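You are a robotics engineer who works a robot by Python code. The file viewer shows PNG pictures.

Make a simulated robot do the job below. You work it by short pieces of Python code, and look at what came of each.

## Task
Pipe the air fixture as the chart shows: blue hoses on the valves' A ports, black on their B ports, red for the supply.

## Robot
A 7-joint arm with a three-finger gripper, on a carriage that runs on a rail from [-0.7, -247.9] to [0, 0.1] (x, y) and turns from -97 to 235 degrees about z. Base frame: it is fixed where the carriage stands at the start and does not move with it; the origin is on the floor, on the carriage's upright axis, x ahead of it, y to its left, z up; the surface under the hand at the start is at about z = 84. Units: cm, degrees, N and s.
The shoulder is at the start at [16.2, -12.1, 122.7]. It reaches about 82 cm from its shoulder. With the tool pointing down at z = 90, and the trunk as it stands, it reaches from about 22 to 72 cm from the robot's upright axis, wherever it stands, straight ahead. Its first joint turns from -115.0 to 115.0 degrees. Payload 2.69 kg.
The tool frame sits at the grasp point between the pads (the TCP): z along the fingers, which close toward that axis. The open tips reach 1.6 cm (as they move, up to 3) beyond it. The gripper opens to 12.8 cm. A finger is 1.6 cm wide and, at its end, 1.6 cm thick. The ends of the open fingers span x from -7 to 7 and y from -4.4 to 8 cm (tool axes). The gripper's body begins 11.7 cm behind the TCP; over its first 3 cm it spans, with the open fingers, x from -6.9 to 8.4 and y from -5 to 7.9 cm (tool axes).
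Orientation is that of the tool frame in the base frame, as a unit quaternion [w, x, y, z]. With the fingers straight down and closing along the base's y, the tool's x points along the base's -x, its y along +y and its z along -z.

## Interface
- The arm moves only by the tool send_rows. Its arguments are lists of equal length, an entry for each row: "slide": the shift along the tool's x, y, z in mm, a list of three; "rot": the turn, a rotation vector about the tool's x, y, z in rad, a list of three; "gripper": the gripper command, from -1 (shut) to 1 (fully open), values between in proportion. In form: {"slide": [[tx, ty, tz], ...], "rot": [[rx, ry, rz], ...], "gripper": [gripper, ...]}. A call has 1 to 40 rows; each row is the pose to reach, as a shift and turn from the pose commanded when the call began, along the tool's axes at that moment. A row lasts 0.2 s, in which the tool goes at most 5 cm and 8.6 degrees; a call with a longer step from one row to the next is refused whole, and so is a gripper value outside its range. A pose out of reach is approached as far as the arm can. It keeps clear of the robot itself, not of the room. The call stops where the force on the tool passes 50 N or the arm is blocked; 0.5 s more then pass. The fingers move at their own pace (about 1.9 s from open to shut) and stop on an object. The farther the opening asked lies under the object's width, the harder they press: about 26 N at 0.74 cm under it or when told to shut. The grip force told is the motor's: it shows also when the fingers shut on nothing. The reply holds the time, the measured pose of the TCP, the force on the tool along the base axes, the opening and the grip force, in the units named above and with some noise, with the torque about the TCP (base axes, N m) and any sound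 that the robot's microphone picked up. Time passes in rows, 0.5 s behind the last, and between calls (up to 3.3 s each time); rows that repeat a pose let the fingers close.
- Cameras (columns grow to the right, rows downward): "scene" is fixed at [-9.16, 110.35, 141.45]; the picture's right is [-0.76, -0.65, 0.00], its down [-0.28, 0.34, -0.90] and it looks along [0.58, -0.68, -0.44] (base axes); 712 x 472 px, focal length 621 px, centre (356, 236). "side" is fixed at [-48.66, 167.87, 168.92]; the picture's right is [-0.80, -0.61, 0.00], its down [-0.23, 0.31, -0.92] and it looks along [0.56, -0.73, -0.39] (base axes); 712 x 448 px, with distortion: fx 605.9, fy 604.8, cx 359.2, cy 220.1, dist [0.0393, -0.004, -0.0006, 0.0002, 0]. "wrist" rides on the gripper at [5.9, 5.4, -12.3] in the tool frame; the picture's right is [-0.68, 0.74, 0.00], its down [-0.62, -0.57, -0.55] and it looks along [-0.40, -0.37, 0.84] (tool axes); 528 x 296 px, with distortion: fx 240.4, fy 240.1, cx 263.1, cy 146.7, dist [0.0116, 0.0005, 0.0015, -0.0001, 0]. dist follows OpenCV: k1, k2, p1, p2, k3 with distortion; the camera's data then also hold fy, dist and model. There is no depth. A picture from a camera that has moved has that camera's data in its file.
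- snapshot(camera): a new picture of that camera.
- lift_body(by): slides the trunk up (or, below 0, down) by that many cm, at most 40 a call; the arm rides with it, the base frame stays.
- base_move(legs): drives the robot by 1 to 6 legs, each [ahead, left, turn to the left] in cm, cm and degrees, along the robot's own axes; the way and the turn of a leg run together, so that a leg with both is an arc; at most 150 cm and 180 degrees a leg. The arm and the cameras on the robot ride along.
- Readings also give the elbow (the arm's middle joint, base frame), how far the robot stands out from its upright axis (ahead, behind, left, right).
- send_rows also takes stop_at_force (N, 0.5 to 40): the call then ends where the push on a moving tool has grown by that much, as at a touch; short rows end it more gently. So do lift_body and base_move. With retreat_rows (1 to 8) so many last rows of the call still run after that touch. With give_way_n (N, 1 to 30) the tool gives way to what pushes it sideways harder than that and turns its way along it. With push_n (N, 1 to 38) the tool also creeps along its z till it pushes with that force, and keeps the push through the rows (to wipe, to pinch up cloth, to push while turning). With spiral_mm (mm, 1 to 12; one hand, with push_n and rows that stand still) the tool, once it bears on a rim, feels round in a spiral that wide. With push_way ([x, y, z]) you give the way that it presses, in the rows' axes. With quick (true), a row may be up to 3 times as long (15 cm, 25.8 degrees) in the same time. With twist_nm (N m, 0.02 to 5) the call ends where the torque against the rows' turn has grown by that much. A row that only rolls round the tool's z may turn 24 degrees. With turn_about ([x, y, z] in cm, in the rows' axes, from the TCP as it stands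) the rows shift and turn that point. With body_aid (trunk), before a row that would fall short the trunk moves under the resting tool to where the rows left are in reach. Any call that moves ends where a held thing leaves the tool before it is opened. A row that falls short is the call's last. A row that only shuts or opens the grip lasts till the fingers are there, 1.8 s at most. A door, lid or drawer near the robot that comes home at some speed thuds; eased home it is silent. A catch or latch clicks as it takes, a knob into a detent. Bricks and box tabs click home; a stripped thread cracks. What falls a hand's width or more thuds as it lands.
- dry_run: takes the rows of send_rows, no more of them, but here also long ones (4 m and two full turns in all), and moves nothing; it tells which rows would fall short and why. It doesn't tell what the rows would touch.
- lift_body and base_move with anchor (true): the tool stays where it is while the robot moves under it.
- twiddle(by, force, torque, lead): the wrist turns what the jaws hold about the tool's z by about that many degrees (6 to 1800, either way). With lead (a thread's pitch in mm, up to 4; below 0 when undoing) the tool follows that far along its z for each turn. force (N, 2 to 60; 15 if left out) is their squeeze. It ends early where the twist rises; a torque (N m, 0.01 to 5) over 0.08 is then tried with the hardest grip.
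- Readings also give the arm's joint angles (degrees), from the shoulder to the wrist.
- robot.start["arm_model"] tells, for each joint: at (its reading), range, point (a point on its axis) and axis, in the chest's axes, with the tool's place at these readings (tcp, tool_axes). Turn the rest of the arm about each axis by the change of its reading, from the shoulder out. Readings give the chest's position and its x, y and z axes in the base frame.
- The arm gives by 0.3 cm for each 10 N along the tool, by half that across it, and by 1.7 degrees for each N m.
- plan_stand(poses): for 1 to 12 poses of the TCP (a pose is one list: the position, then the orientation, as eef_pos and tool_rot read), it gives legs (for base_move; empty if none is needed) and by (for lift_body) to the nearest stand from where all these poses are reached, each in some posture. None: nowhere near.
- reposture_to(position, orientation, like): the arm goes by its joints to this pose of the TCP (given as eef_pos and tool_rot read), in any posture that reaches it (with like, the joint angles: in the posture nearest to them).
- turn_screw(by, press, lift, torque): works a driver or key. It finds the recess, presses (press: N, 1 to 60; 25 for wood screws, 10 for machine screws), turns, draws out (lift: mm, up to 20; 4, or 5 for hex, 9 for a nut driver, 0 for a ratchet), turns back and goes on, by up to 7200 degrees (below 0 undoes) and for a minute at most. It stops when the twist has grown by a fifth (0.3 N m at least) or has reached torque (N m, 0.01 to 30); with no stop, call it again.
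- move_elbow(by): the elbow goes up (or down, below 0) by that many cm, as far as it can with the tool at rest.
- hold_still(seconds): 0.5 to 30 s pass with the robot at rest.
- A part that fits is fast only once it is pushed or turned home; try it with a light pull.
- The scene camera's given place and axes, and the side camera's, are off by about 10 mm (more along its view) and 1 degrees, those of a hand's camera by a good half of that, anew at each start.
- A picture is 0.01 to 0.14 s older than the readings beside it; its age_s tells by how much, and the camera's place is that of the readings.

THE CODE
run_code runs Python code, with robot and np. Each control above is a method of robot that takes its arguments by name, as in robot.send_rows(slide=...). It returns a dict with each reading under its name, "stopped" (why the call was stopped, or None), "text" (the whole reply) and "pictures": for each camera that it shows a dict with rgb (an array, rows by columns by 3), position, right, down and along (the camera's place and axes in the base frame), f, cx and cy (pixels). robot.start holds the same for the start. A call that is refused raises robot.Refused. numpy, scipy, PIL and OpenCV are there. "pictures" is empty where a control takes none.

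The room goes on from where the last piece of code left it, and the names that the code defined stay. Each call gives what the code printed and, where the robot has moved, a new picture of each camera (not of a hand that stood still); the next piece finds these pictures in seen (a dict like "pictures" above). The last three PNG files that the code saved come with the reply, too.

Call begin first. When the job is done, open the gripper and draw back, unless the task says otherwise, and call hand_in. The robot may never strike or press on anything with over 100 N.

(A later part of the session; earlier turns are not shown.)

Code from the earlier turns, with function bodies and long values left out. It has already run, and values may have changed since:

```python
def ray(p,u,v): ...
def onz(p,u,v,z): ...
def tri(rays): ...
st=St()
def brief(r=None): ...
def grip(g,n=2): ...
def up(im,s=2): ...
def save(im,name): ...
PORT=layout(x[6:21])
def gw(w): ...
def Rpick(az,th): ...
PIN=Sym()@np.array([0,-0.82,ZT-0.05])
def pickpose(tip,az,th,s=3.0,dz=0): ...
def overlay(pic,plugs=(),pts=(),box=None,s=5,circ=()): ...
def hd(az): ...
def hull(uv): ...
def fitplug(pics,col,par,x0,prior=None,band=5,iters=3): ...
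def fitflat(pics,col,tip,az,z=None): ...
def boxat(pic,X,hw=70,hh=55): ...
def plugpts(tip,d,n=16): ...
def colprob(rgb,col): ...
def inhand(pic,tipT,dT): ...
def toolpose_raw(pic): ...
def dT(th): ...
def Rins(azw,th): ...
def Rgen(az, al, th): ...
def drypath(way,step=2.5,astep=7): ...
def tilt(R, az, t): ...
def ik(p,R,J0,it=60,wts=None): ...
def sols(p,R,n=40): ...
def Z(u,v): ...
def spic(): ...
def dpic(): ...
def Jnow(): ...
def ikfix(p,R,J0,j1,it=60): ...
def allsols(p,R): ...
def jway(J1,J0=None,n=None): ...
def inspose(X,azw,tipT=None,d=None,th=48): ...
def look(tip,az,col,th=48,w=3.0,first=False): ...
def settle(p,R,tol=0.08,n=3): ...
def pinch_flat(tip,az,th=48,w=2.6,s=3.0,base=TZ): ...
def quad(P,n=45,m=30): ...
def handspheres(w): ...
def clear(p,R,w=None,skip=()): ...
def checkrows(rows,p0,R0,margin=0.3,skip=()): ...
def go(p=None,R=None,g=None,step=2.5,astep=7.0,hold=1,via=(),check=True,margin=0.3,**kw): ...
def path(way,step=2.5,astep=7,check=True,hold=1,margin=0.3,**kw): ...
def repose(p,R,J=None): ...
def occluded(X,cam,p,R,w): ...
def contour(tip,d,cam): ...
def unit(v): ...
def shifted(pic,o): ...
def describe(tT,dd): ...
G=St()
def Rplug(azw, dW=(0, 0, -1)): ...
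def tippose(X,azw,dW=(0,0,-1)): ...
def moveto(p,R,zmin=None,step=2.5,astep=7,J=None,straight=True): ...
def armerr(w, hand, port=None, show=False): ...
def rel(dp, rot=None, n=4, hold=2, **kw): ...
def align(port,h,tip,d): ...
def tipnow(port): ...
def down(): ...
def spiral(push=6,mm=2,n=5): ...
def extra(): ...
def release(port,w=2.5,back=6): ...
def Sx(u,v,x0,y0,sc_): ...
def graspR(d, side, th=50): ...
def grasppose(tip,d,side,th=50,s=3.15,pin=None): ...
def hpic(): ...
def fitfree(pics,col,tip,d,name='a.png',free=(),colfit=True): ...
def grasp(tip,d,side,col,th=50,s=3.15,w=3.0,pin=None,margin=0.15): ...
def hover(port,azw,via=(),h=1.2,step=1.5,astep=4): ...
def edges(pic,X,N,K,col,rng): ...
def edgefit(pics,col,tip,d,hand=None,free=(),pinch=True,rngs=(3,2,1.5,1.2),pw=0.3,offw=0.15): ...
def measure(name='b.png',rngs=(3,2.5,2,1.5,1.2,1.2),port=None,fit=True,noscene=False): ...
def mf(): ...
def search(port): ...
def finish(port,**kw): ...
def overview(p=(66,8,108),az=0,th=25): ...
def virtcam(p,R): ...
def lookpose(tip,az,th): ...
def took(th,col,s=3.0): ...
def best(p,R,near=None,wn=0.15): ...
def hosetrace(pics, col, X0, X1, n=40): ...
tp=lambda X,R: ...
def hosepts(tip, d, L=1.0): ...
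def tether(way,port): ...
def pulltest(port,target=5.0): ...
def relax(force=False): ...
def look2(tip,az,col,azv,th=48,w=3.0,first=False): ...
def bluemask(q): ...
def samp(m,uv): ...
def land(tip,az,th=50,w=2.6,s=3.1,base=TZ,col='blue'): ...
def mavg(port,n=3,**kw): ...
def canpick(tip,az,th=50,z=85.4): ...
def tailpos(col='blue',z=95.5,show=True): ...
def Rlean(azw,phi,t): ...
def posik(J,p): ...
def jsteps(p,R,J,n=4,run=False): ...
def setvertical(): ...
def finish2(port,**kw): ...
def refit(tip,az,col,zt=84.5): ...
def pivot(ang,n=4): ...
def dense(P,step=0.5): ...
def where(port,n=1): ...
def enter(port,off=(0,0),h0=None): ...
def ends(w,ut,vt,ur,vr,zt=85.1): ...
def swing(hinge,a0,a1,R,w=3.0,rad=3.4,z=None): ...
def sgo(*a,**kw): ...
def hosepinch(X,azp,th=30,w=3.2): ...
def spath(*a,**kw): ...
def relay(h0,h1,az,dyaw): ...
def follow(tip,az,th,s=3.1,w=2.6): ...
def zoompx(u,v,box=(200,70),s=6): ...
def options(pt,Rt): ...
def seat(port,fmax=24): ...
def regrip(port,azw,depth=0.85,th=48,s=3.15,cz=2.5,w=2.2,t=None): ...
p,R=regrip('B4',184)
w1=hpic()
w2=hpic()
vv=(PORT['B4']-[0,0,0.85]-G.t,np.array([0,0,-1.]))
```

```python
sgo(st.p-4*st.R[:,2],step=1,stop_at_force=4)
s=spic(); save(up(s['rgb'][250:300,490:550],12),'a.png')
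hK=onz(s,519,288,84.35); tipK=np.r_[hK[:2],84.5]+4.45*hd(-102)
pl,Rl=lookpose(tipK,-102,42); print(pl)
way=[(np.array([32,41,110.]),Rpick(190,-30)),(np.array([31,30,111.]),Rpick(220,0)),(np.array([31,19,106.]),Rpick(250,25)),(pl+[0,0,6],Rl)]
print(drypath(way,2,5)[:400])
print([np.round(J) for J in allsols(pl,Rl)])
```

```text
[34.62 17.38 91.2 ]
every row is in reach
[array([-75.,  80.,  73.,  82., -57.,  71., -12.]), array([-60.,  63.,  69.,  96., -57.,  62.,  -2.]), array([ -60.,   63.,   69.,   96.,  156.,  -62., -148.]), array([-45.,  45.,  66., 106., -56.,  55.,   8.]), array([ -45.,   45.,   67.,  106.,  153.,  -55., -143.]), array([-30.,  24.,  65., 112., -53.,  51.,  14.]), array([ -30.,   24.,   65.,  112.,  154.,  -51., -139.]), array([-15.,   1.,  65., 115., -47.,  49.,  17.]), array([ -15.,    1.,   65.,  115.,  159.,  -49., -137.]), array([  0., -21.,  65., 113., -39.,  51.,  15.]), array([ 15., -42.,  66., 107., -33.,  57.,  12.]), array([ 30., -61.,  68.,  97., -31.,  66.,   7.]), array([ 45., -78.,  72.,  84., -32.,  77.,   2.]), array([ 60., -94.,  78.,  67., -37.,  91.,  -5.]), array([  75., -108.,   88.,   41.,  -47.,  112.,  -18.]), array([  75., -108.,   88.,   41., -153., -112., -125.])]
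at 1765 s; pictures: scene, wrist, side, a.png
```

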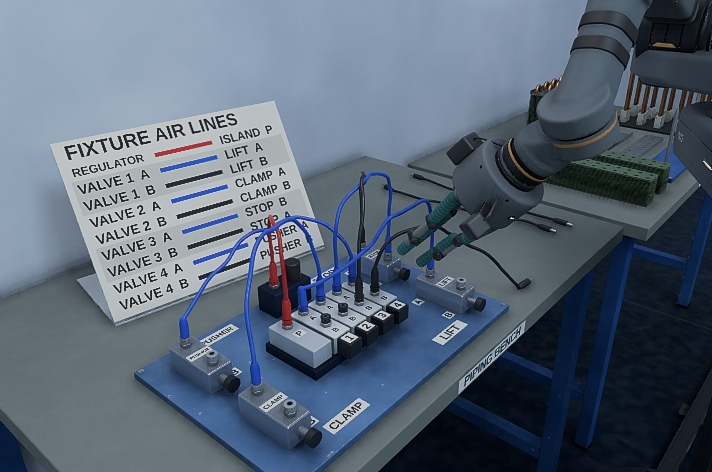

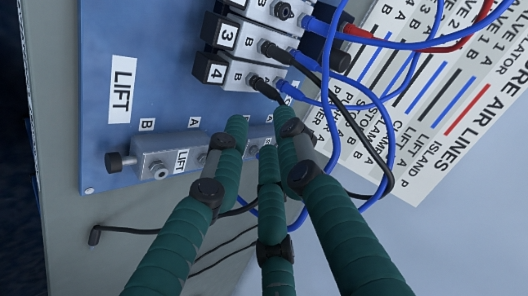

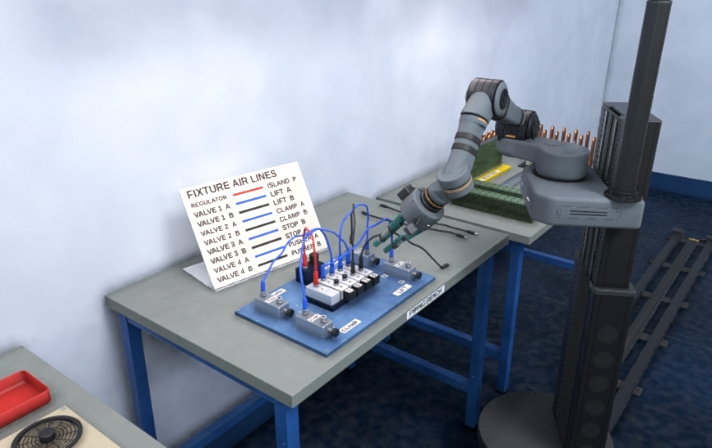

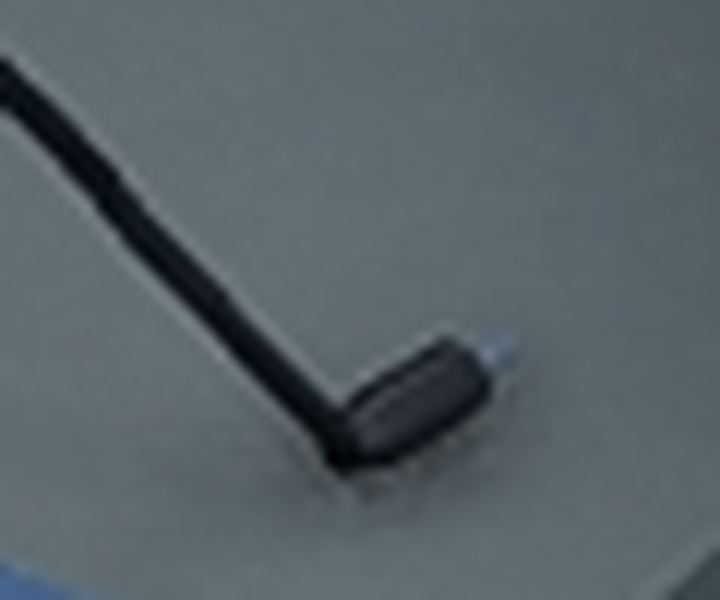

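```python
st.g=gw(2.6)
way[-1]=(np.array([33,15,97.]),Rl)
spath(way,step=1.8,astep=4.5,hold=3); brief()
w=hpic(); s=spic()
bx=boxat(w,tipK-2.5*hd(-102),50,40); print(bx)
save(overlay(w,[(tipK,hd(-102))],box=bx,s=9),'a.png')
```

```text
pos [33.08 14.89 97.04] z [-0.14 -0.66 -0.74] x [-0.62 -0.53  0.58] F [0.3, 1.0, -0.2] T [0.02, 0.05, 0.0] w 2.57 ff 0.0 stop None J [35.6, -68.4, 56.7, 107.5, -30.5, 67.6, 7.0]
(316, 71, 416, 151)
at 1772 s; pictures: scene, wrist, side, a.png
```

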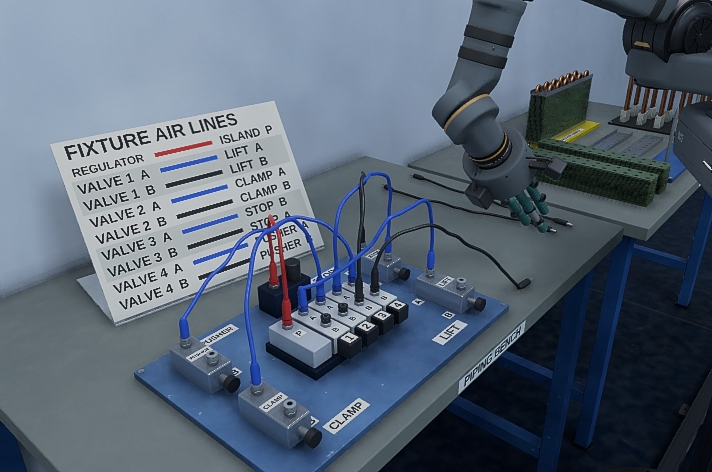

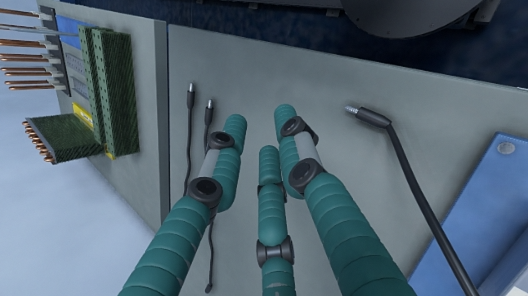

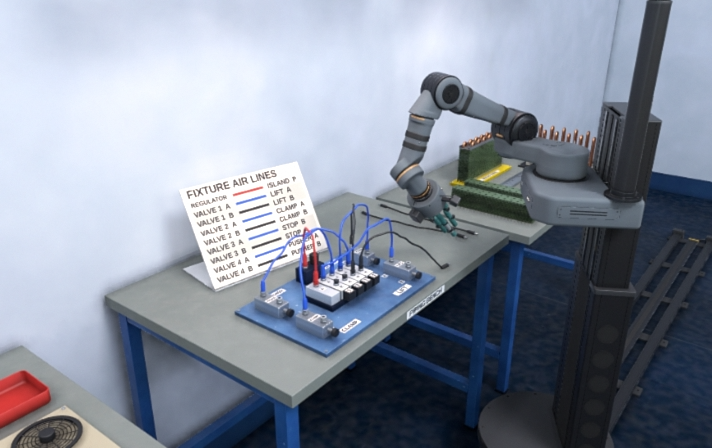

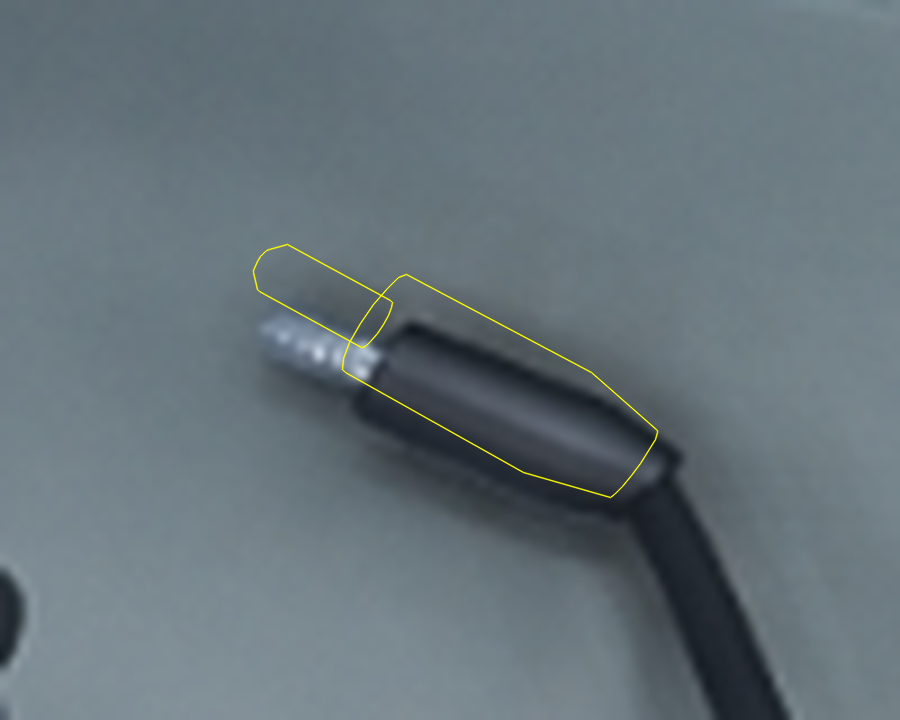

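```python
ut,vt=zoompx(262,328,bx[:2],9); ur,vr=zoompx(652,488,bx[:2],9)
t0,r0,a0=ends(w,ut,vt,ur,vr,zt=84.5)
T=tri([ray(w,ut,vt),ray(s,*zoompx(515,345,(490,250),12))]); H=tri([ray(w,ur,vr),ray(s,*zoompx(345,450,(490,250),12))]); print(T,H,T[0]-H[0])
poly=np.array([zoompx(*q,(490,250),12) for q in [(345,450),(220,320),(110,190),(0,70)]]+[(475,243),(460,233),(440,226)])
pp=np.vstack([np.linspace(poly[i],poly[i+1],20) for i in range(len(poly)-1)])
for uv in [(399,150),(417,190),(440,238),(470,293)]:
    r1=ray(w,*uv); c=[(tri([r1,ray(s,*q)]),q) for q in pp]; (X,e),q=min(c,key=lambda a:a[0][1][0]); v=X-H[0]; print(uv,X,np.round(e,2),np.degrees(np.arctan2(v[1],v[0])).round(),np.degrees(np.arctan2(v[2],np.hypot(*v[:2]))).round())
```

```text
tip [31.7  14.98 84.5 ] hinge [32.13 19.33 84.35] az -95.7 len 4.38
(array([31.56, 14.99, 84.64]), [0.1095939885638095, 0.10959398856380262]) (array([32.01, 19.36, 84.65]), [0.050544335769871884, 0.05054433576986704]) [-0.45 -4.37 -0.01]
(399, 150) [33.15 21.25 87.13] [0.01 0.01] 59.0 48.0
(417, 190) [34.42 23.56 90.28] [0.01 0.01] 60.0 49.0
(440, 238) [35.51 25.58 92.77] [0.04 0.04] 61.0 49.0
(470, 293) [36.46 27.41 94.73] [0.01 0.01] 61.0 48.0
at 1772 s; pictures: none, as the robot has not moved
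```

```python
tipK=np.array([31.68,14.95,84.5]); c=tipK-3.1*hd(-96); azh=-98; tipH=c+3.1*hd(azh)
p,R=pickpose(tipH,azh,38,3.1)
sgo(np.r_[p[:2]+1.5*hd(azh)[:2],p[2]+5],R,g=gw(2.5),step=1,astep=3)
print(land(tipH,azh,38,2.5,3.1,col='black')); brief()
```

```text
STOPPED stopped in row 8: the force on the tool changed by as much as was asked; the commanded pose now lies on the row's line, as far along as the tool got
touch at [32.24 19.18 87.47] expected [32.16 19.16] 87.35
True
pos [32.21 19.2  87.45] z [-0.08 -0.61 -0.79] x [-0.59 -0.61  0.53] F [0.0, 0.1, 6.1] T [0.04, 0.05, 0.03] w 2.51 ff 0.0 stop None J [33.5, -71.3, 74.9, 93.4, -26.8, 57.8, 11.2]
at 1780 s; pictures: scene, wrist, side, a.png
```

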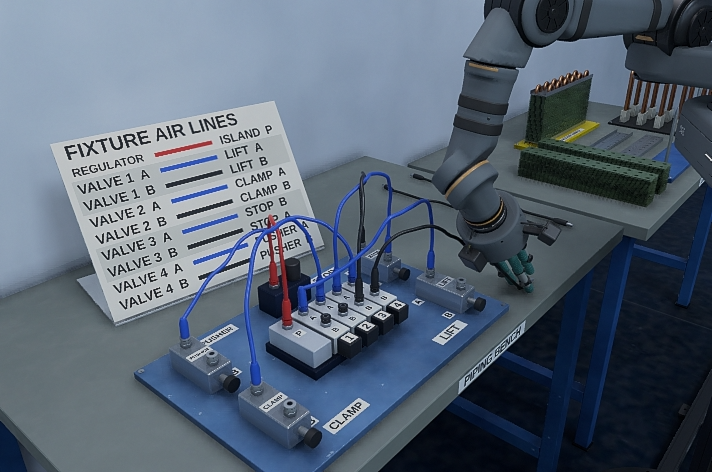

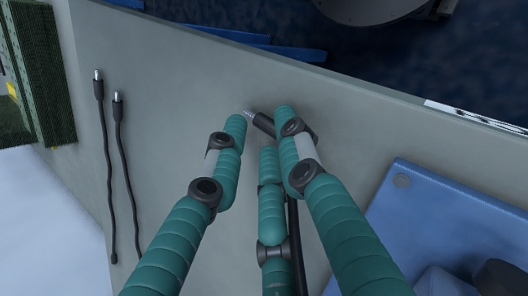

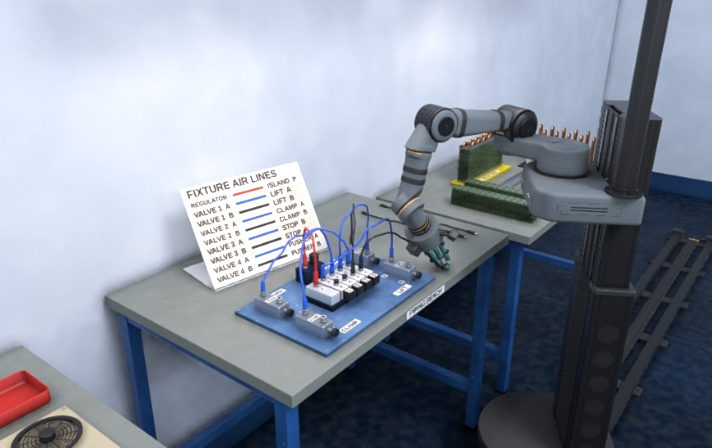

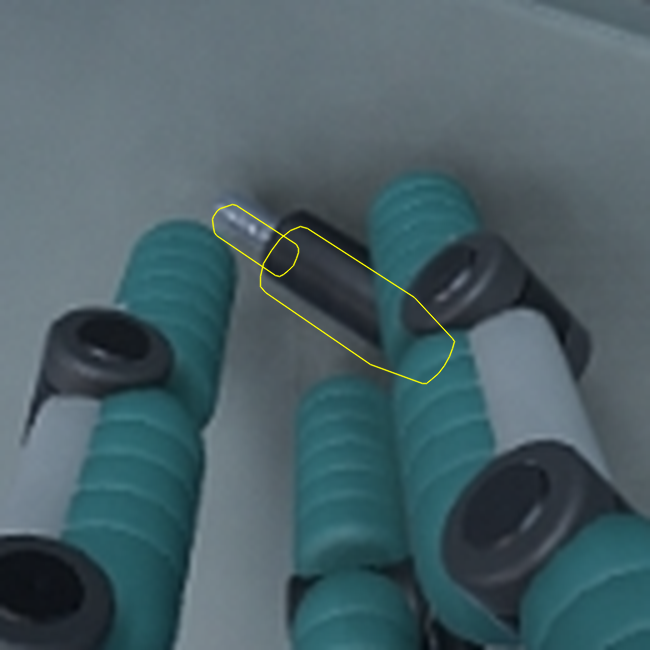

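```python
grip(-1,3); brief()
sgo(st.p+[0.3,1.0,4],step=0.7,hold=2,check=False); brief()
tip,d=measure()
```

```text
pos [32.25 19.2  87.22] z [-0.08 -0.61 -0.79] x [-0.59 -0.61  0.53] F [0.5, 0.0, -0.6] T [0.02, 0.01, 0.01] w 1.6 ff 25.8 stop None J [33.5, -71.2, 75.2, 93.3, -26.8, 57.5, 11.3]
pos [32.54 20.24 91.12] z [-0.09 -0.61 -0.78] x [-0.58 -0.61  0.54] F [0.0, 0.3, -0.2] T [0.02, 0.01, 0.02] w 1.6 ff 26.0 stop None J [32.3, -69.9, 68.6, 95.9, -27.6, 62.6, 8.2]
th 40.8 yaw 3.8 tip(sym) [0.24 1.89 5.02]  s 3.59  cross z 2.68 x 0.00 | scene off [-2.2   0.78] | arm err [0. 0. 0.] [] | d [-0.07 -1.   -0.04] | tip [32.23 15.56 88.44]
at 1783 s; pictures: scene, wrist, side, b.png
```

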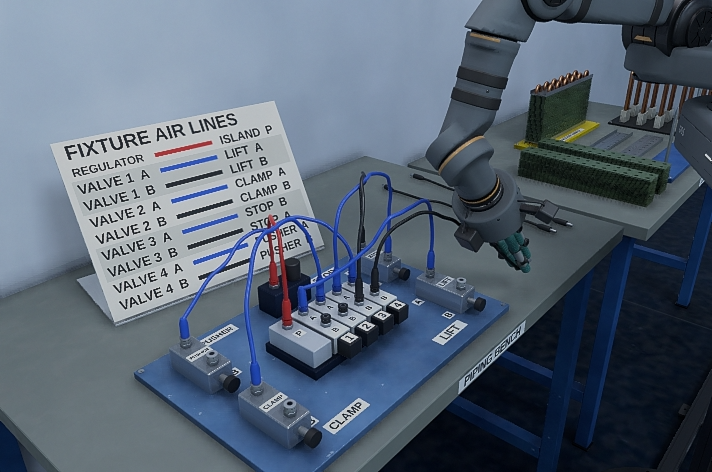

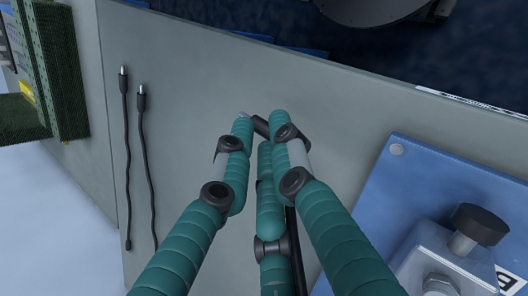

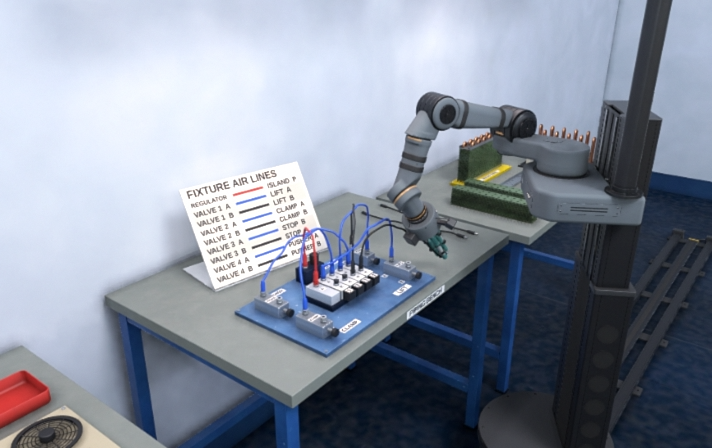

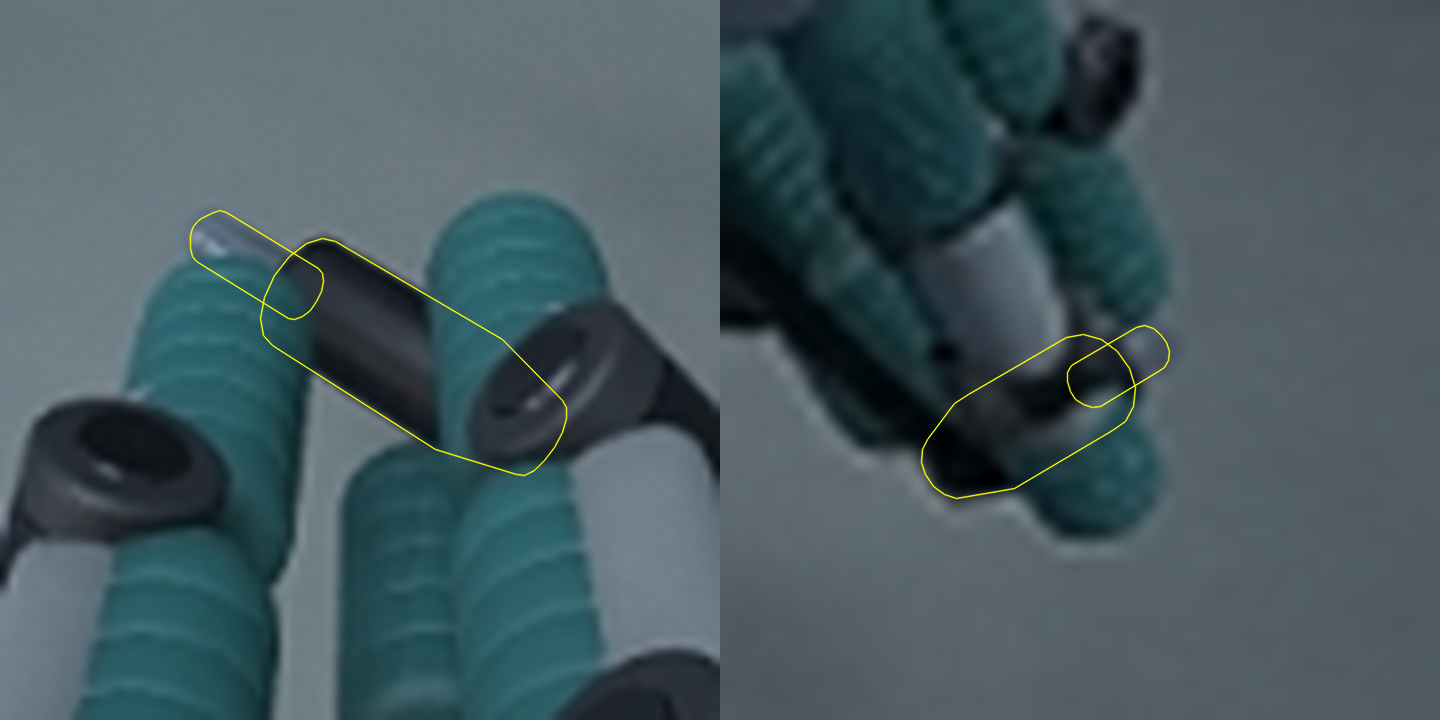

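```python
for azw in (205,215,225,235):
    p_,R_=tippose(PORT['UB']-[0,0,1.6],azw); print(azw,clear(p_,R_)[:4],[np.round(J) for J in allsols(p_,R_) if J[5]>0][::2])
azw=222
way=[(np.array([31,27,103.]),Rpick(-115,18)),(np.array([29,39,106.]),Rpick(-135,-8)),(np.array([33,51,103.]),Rpick(azw,-35)),tippose(PORT['UB']+12*hd(azw)+[0,0,5],azw),tippose(PORT['UB']+5*hd(azw)+[0,0,2.5],azw),tippose(PORT['UB']+[0,0,1.5],azw)]
print([round(tether([x],'B4'),1) for x in way],[clear(*x)[0] for x in way]); print(drypath(way,2,5)[:500])
```

```text
205 [(0.39, 'UB'), (0.98, 'cylU'), (1.85, 'CA'), (1.89, 'rodU')] [array([-60.,  31.,  87.,  46., -92.,  29., 136.]), array([ -30.,   -8.,   83.,   57., -100.,   37.,  148.])]
215 [(0.39, 'UB'), (0.98, 'cylU'), (1.9, 'rodU'), (3.12, 'CA')] [array([-75.,  54.,  91.,  37., -77.,  15., 115.]), array([ -15.,  -24.,   80.,   65., -116.,   31.,  162.])]
225 [(0.39, 'UB'), (0.98, 'cylU'), (1.93, 'rodU'), (3.83, 'UA')] [array([ -30.,    1.,   76.,   77., -159.,   28., -168.]), array([ 15., -58.,  87.,  46., -94.,  24., 136.])]
235 [(0.39, 'UB'), (0.98, 'cylU'), (2.0, 'rodU'), (3.43, 'P')] [array([-75.,  64.,  90.,  40.,  77.,  12., -56.]), array([ -45.,   27.,   77.,   74.,  160.,   24., -142.])]
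[np.float64(21.7), np.float64(17.9), np.float64(15.6), np.float64(19.4), np.float64(23.5), np.float64(27.3)] [(11.02, 'LB'), (14.73, 'LB'), (11.09, 'B3'), (6.29, 'P'), (4.46, 'CA'), (2.82, 'UB')]
every row is in reach
at 1783 s; pictures: scene, wrist, side
```

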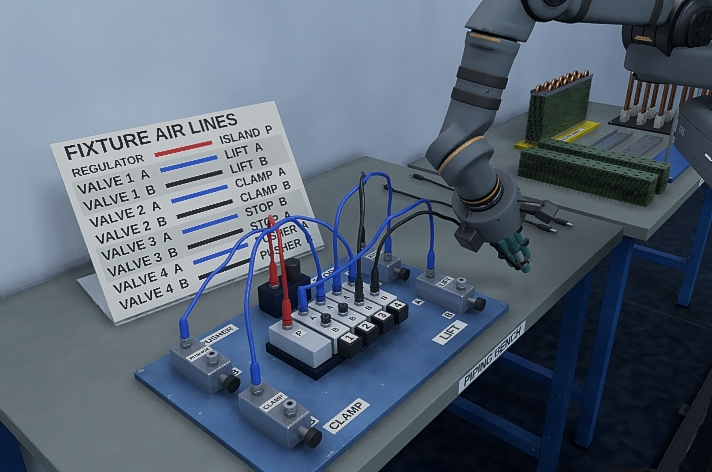

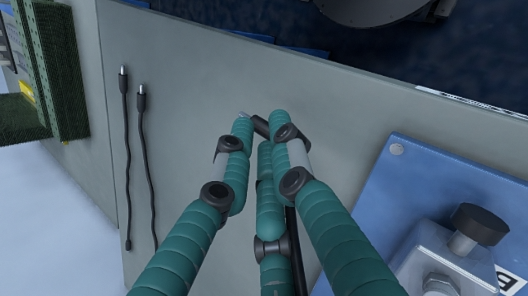

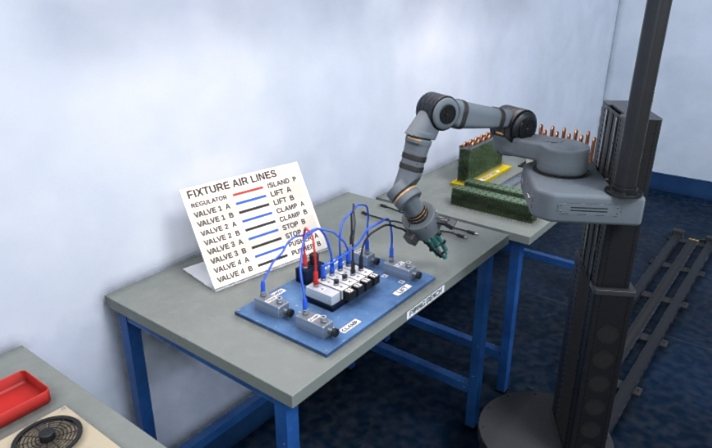

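```python
azw=215
way=[(np.array([30,25,104.]),Rpick(-115,18)),(np.array([27,38,109.]),Rpick(-135,-5)),(np.array([30,52,106.]),Rpick(azw,-32)),tippose(PORT['UB']+13*hd(azw)+[0,0,6],azw),tippose(PORT['UB']+6*hd(azw)+[0,0,2.8],azw),tippose(PORT['UB']+[0,0,1.5],azw)]
print(drypath(way,2,5)[:300])
spath(way[:3],step=1.2,astep=4,hold=3); brief()
```

```text
every row is in reach
pos [ 29.99  51.8  106.2 ] z [ 0.44  0.31 -0.85] x [-0.89 -0.01 -0.46] F [0.9, 0.4, -0.6] T [-0.02, 0.01, 0.01] w 1.6 ff 26.3 stop None J [40.3, -103.7, 48.9, 85.2, -59.3, 44.2, 114.2]
at 1791 s; pictures: scene, wrist, side
```

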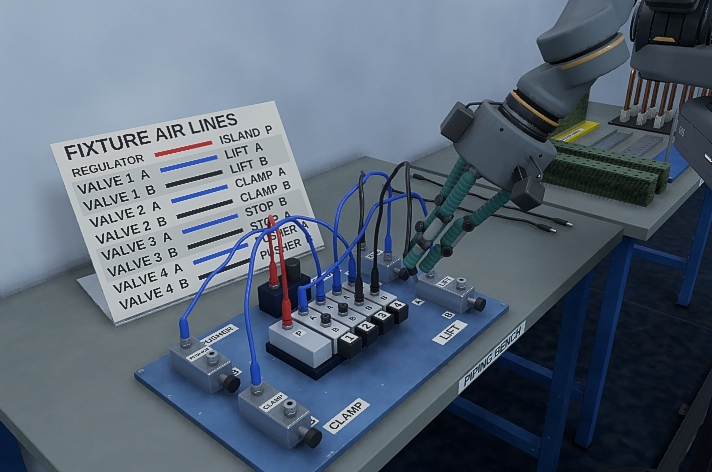

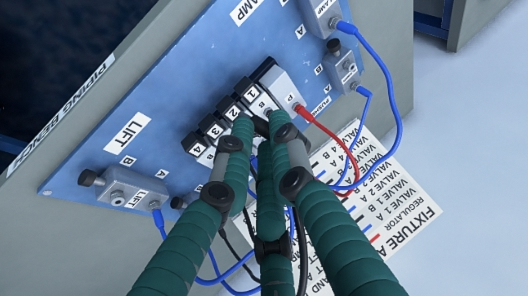

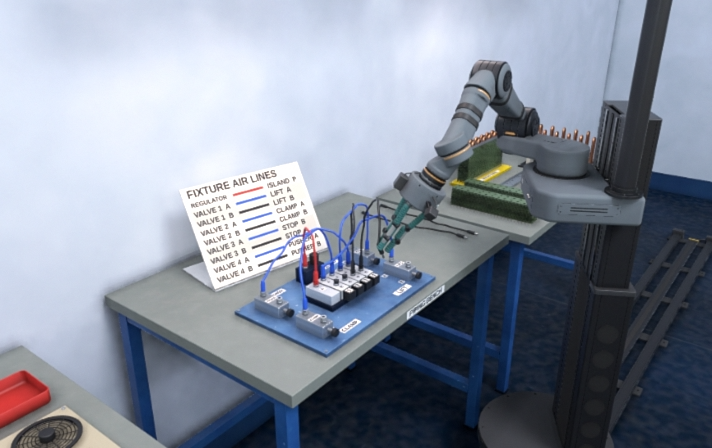

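```python
spath(way[3:5],step=0.9,astep=3,hold=3,stop_at_force=6); brief()
s=spic(); save(up(s['rgb'][170:400,160:420],4),'a.png')
```

```text
pos [44.16 65.19 97.8 ] z [ 0.62  0.44 -0.65] x [-0.77  0.16 -0.62] F [0.1, 0.0, 0.5] T [-0.01, -0.02, 0.02] w 1.6 ff 25.9 stop None J [26.2, -78.7, 81.3, 47.9, -82.9, 42.1, 128.1]
at 1801 s; pictures: scene, wrist, side, a.png
```

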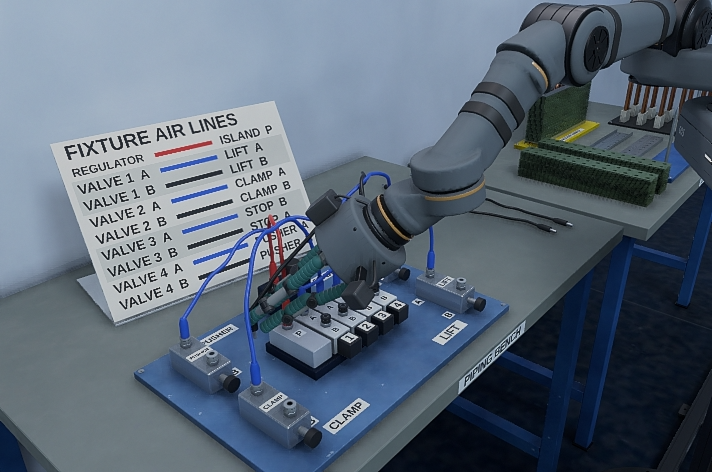

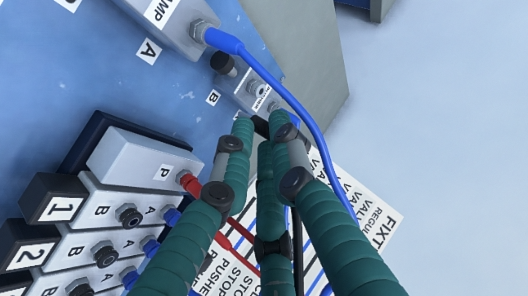

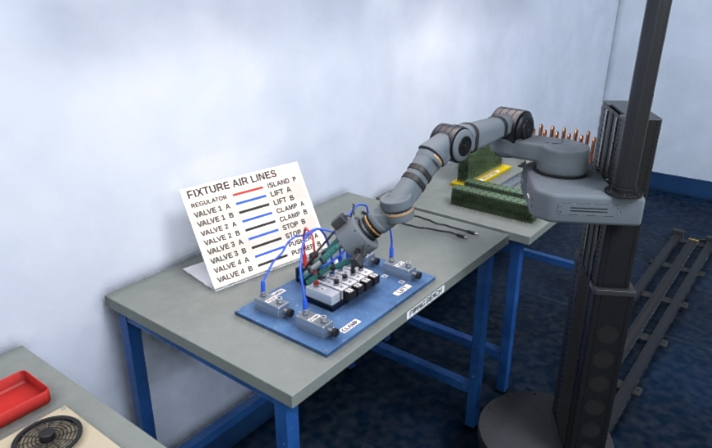

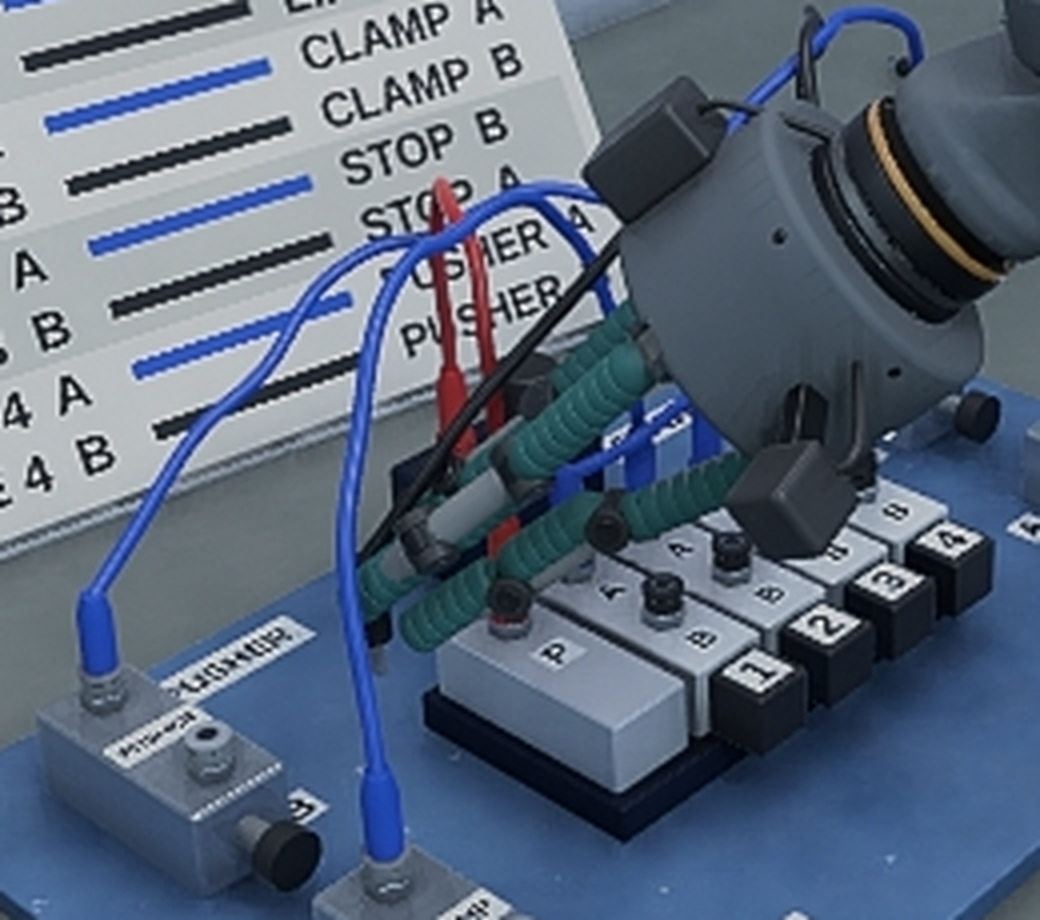

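```python
print(drypath([way[5],tippose(PORT['UB']-[0,0,2.2],azw)],1,3)[:300])
spath(way[5:],step=0.6,astep=3,hold=4,stop_at_force=5); brief()
tip,d=measure(port='UB')
```

```text
every row is in reach
pos [49.09 68.75 96.69] z [ 0.62  0.44 -0.65] x [-0.77  0.16 -0.62] F [0.5, -0.7, -2.2] T [-0.01, -0.06, 0.04] w 1.6 ff 26.0 stop None J [11.7, -57.6, 86.1, 40.0, -78.8, 37.5, 121.0]
th 37.1 yaw 1.7 tip(sym) [0.1  2.01 4.76]  s 3.55  cross z 2.61 x -0.00 | scene off [-0.74  0.17] | arm err [0.03 0.02 0.03] ['UB'] | d [-0.07 -0.   -1.  ] | tip [-0.32 -0.02  1.73]
at 1804 s; pictures: scene, wrist, side, b.png
```

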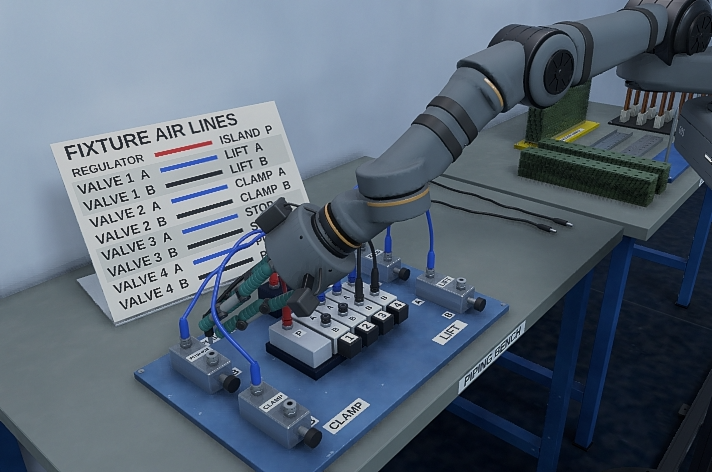

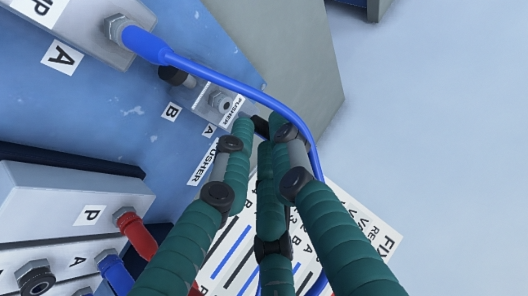

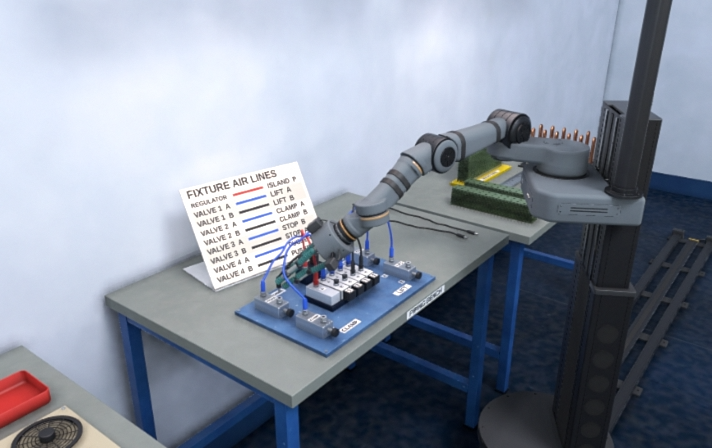

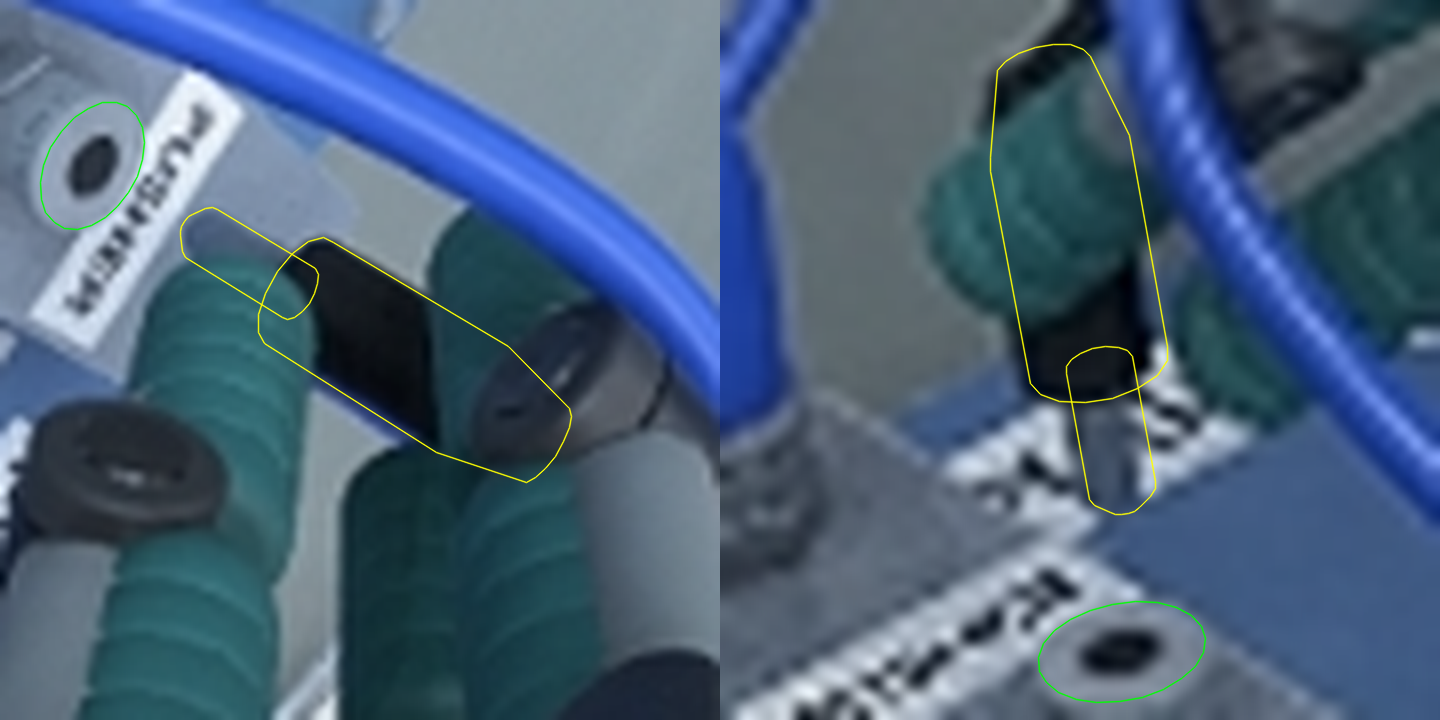

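```python
align('UB',0.9,tip,d); brief()
tip,d=mavg('UB'); print(clear(*tippose(PORT['UB']-[0,0,1.5],azw))[:4]); print(mf())
```

```text
pos [49.08 68.53 95.75] z [ 0.67  0.44 -0.6 ] x [-0.72  0.16 -0.68] F [-0.3, 0.0, -0.1] T [0.05, -0.01, -0.01] w 1.6 ff 26.0 stop None J [12.1, -59.6, 90.8, 35.4, -85.7, 41.3, 123.8]
th 36.8 yaw 2.1 tip(sym) [0.13 2.01 4.83]  s 3.53  cross z 2.72 x 0.00 | scene off [-0.07 -0.03] | arm err [ 0.03 -0.04  0.05] ['UB'] | d [ 0.   -0.01 -1.  ] | tip [0.17 0.02 0.87]
th 36.8 yaw 2.0 tip(sym) [0.13 2.01 4.83]  s 3.53  cross z 2.71 x 0.00 | scene off [-0.08 -0.03] | arm err [ 0.03 -0.04  0.05] ['UB'] | d [ 0.   -0.01 -1.  ] | tip [0.16 0.02 0.87]
th 36.8 yaw 2.1 tip(sym) [0.13 2.01 4.83]  s 3.53  cross z 2.72 x 0.00 | scene off [-0.07 -0.06] | arm err [ 0.03 -0.04  0.05] ['UB'] | d [ 0.   -0.01 -1.  ] | tip [0.17 0.02 0.87]
avg th 36.8 yaw 2.0 tip(sym) [0.13 2.01 4.83]  s 3.53  cross z 2.72 x 0.00 [0.17 0.02 0.87] [ 0.   -0.01 -1.  ]
[(0.29, 'UB'), (0.92, 'cylU'), (1.86, 'rodU'), (3.2, 'CA')]
[-0.19 -0.24 -0.1 ]
at 1806 s; pictures: scene, wrist, side, b.png
```

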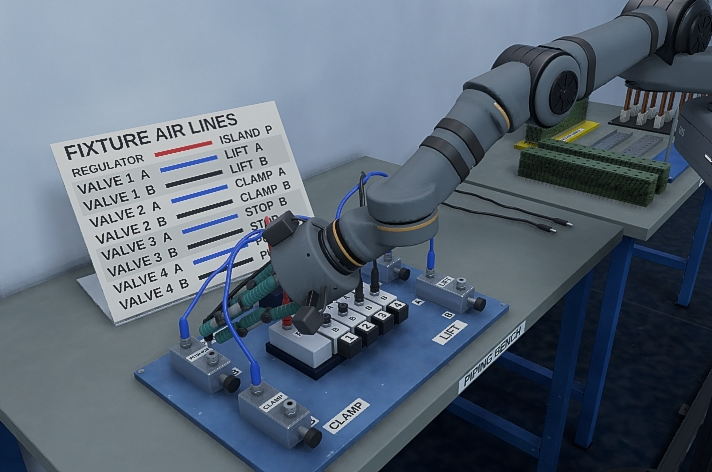

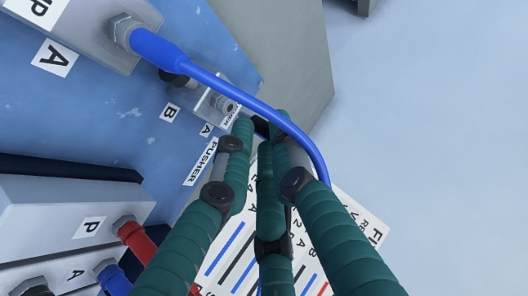

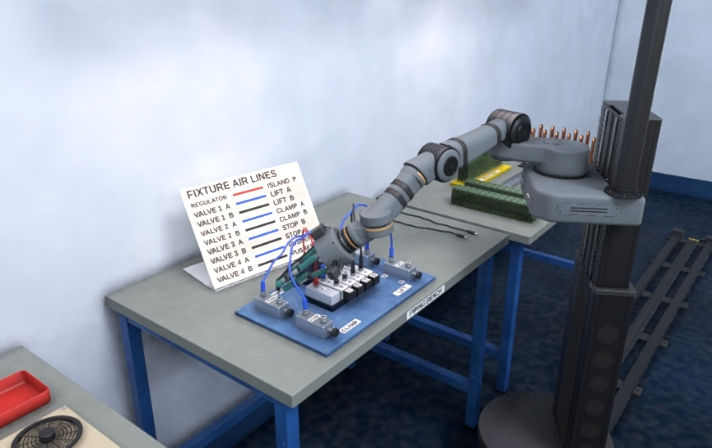

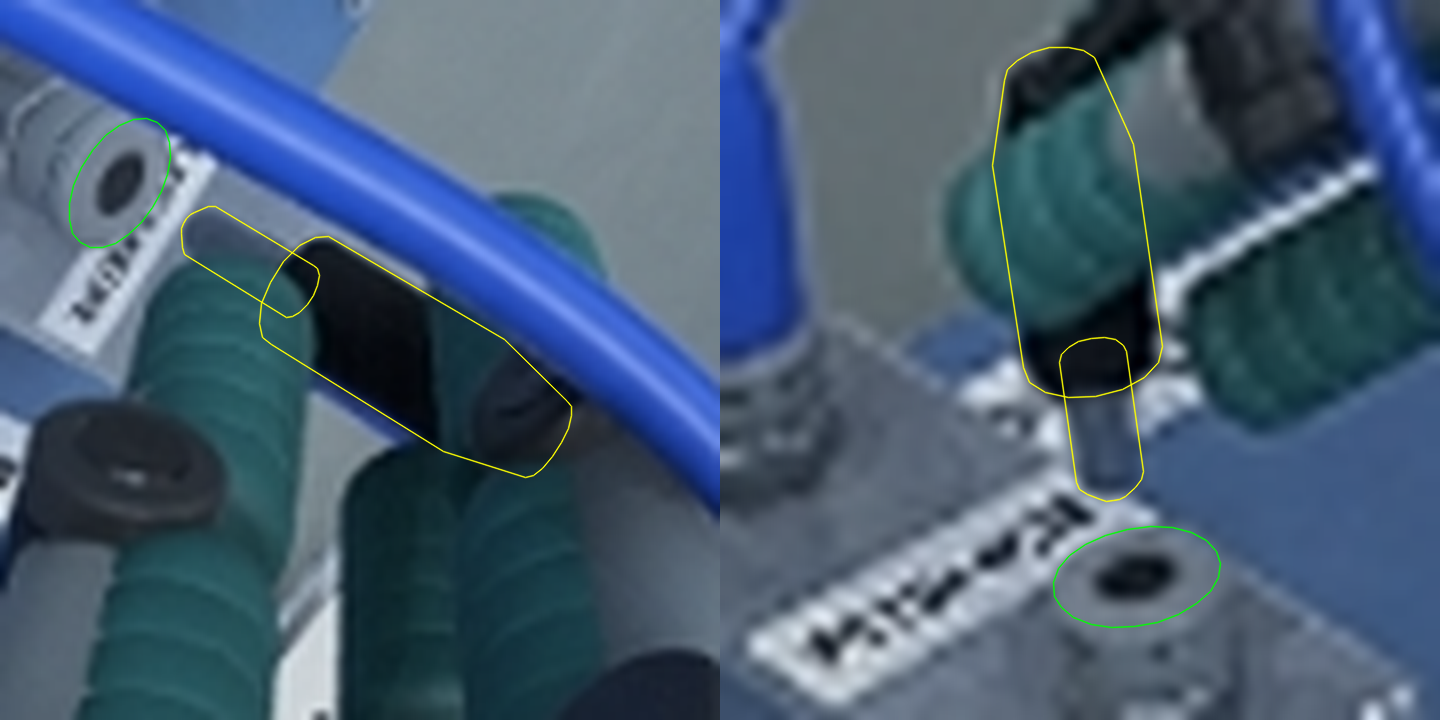

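```python
ok=search('UB'); brief(); tip,d=measure(port='UB',fit=False)
```

```text
aligned [ 0.02 -0.    0.45] ['UB']
  [-0.02 -0.04  0.3 ] [ 0.17 -0.09 -0.25] []
  [-0.02  0.01 -0.07] [ 0.   -0.06 -0.09] []
  [ 0.03 -0.14 -0.07] [-0.15  0.16  0.14] []
  [-0.09 -0.05 -0.36] [-0.37  0.2   0.06] []
  [-0.06  0.02 -0.43] [0.26 0.3  2.33] []
in at (0, 0)
pos [48.92 68.56 94.46] z [ 0.67  0.44 -0.6 ] x [-0.71  0.16 -0.68] F [-0.9, -0.1, 2.6] T [0.08, -0.05, -0.01] w 1.6 ff 25.2 stop None J [11.3, -58.9, 93.1, 33.6, -86.6, 41.3, 124.9]
th 36.8 yaw 2.0 tip(sym) [0.13 2.01 4.83]  s 3.53  cross z 2.72 x 0.00 | scene off [0. 0.] | arm err [0. 0. 0.] [] | d [ 0.   -0.01 -1.  ] | tip [-0.08  0.02 -0.45]
at 1812 s; pictures: scene, wrist, side, b.png
```

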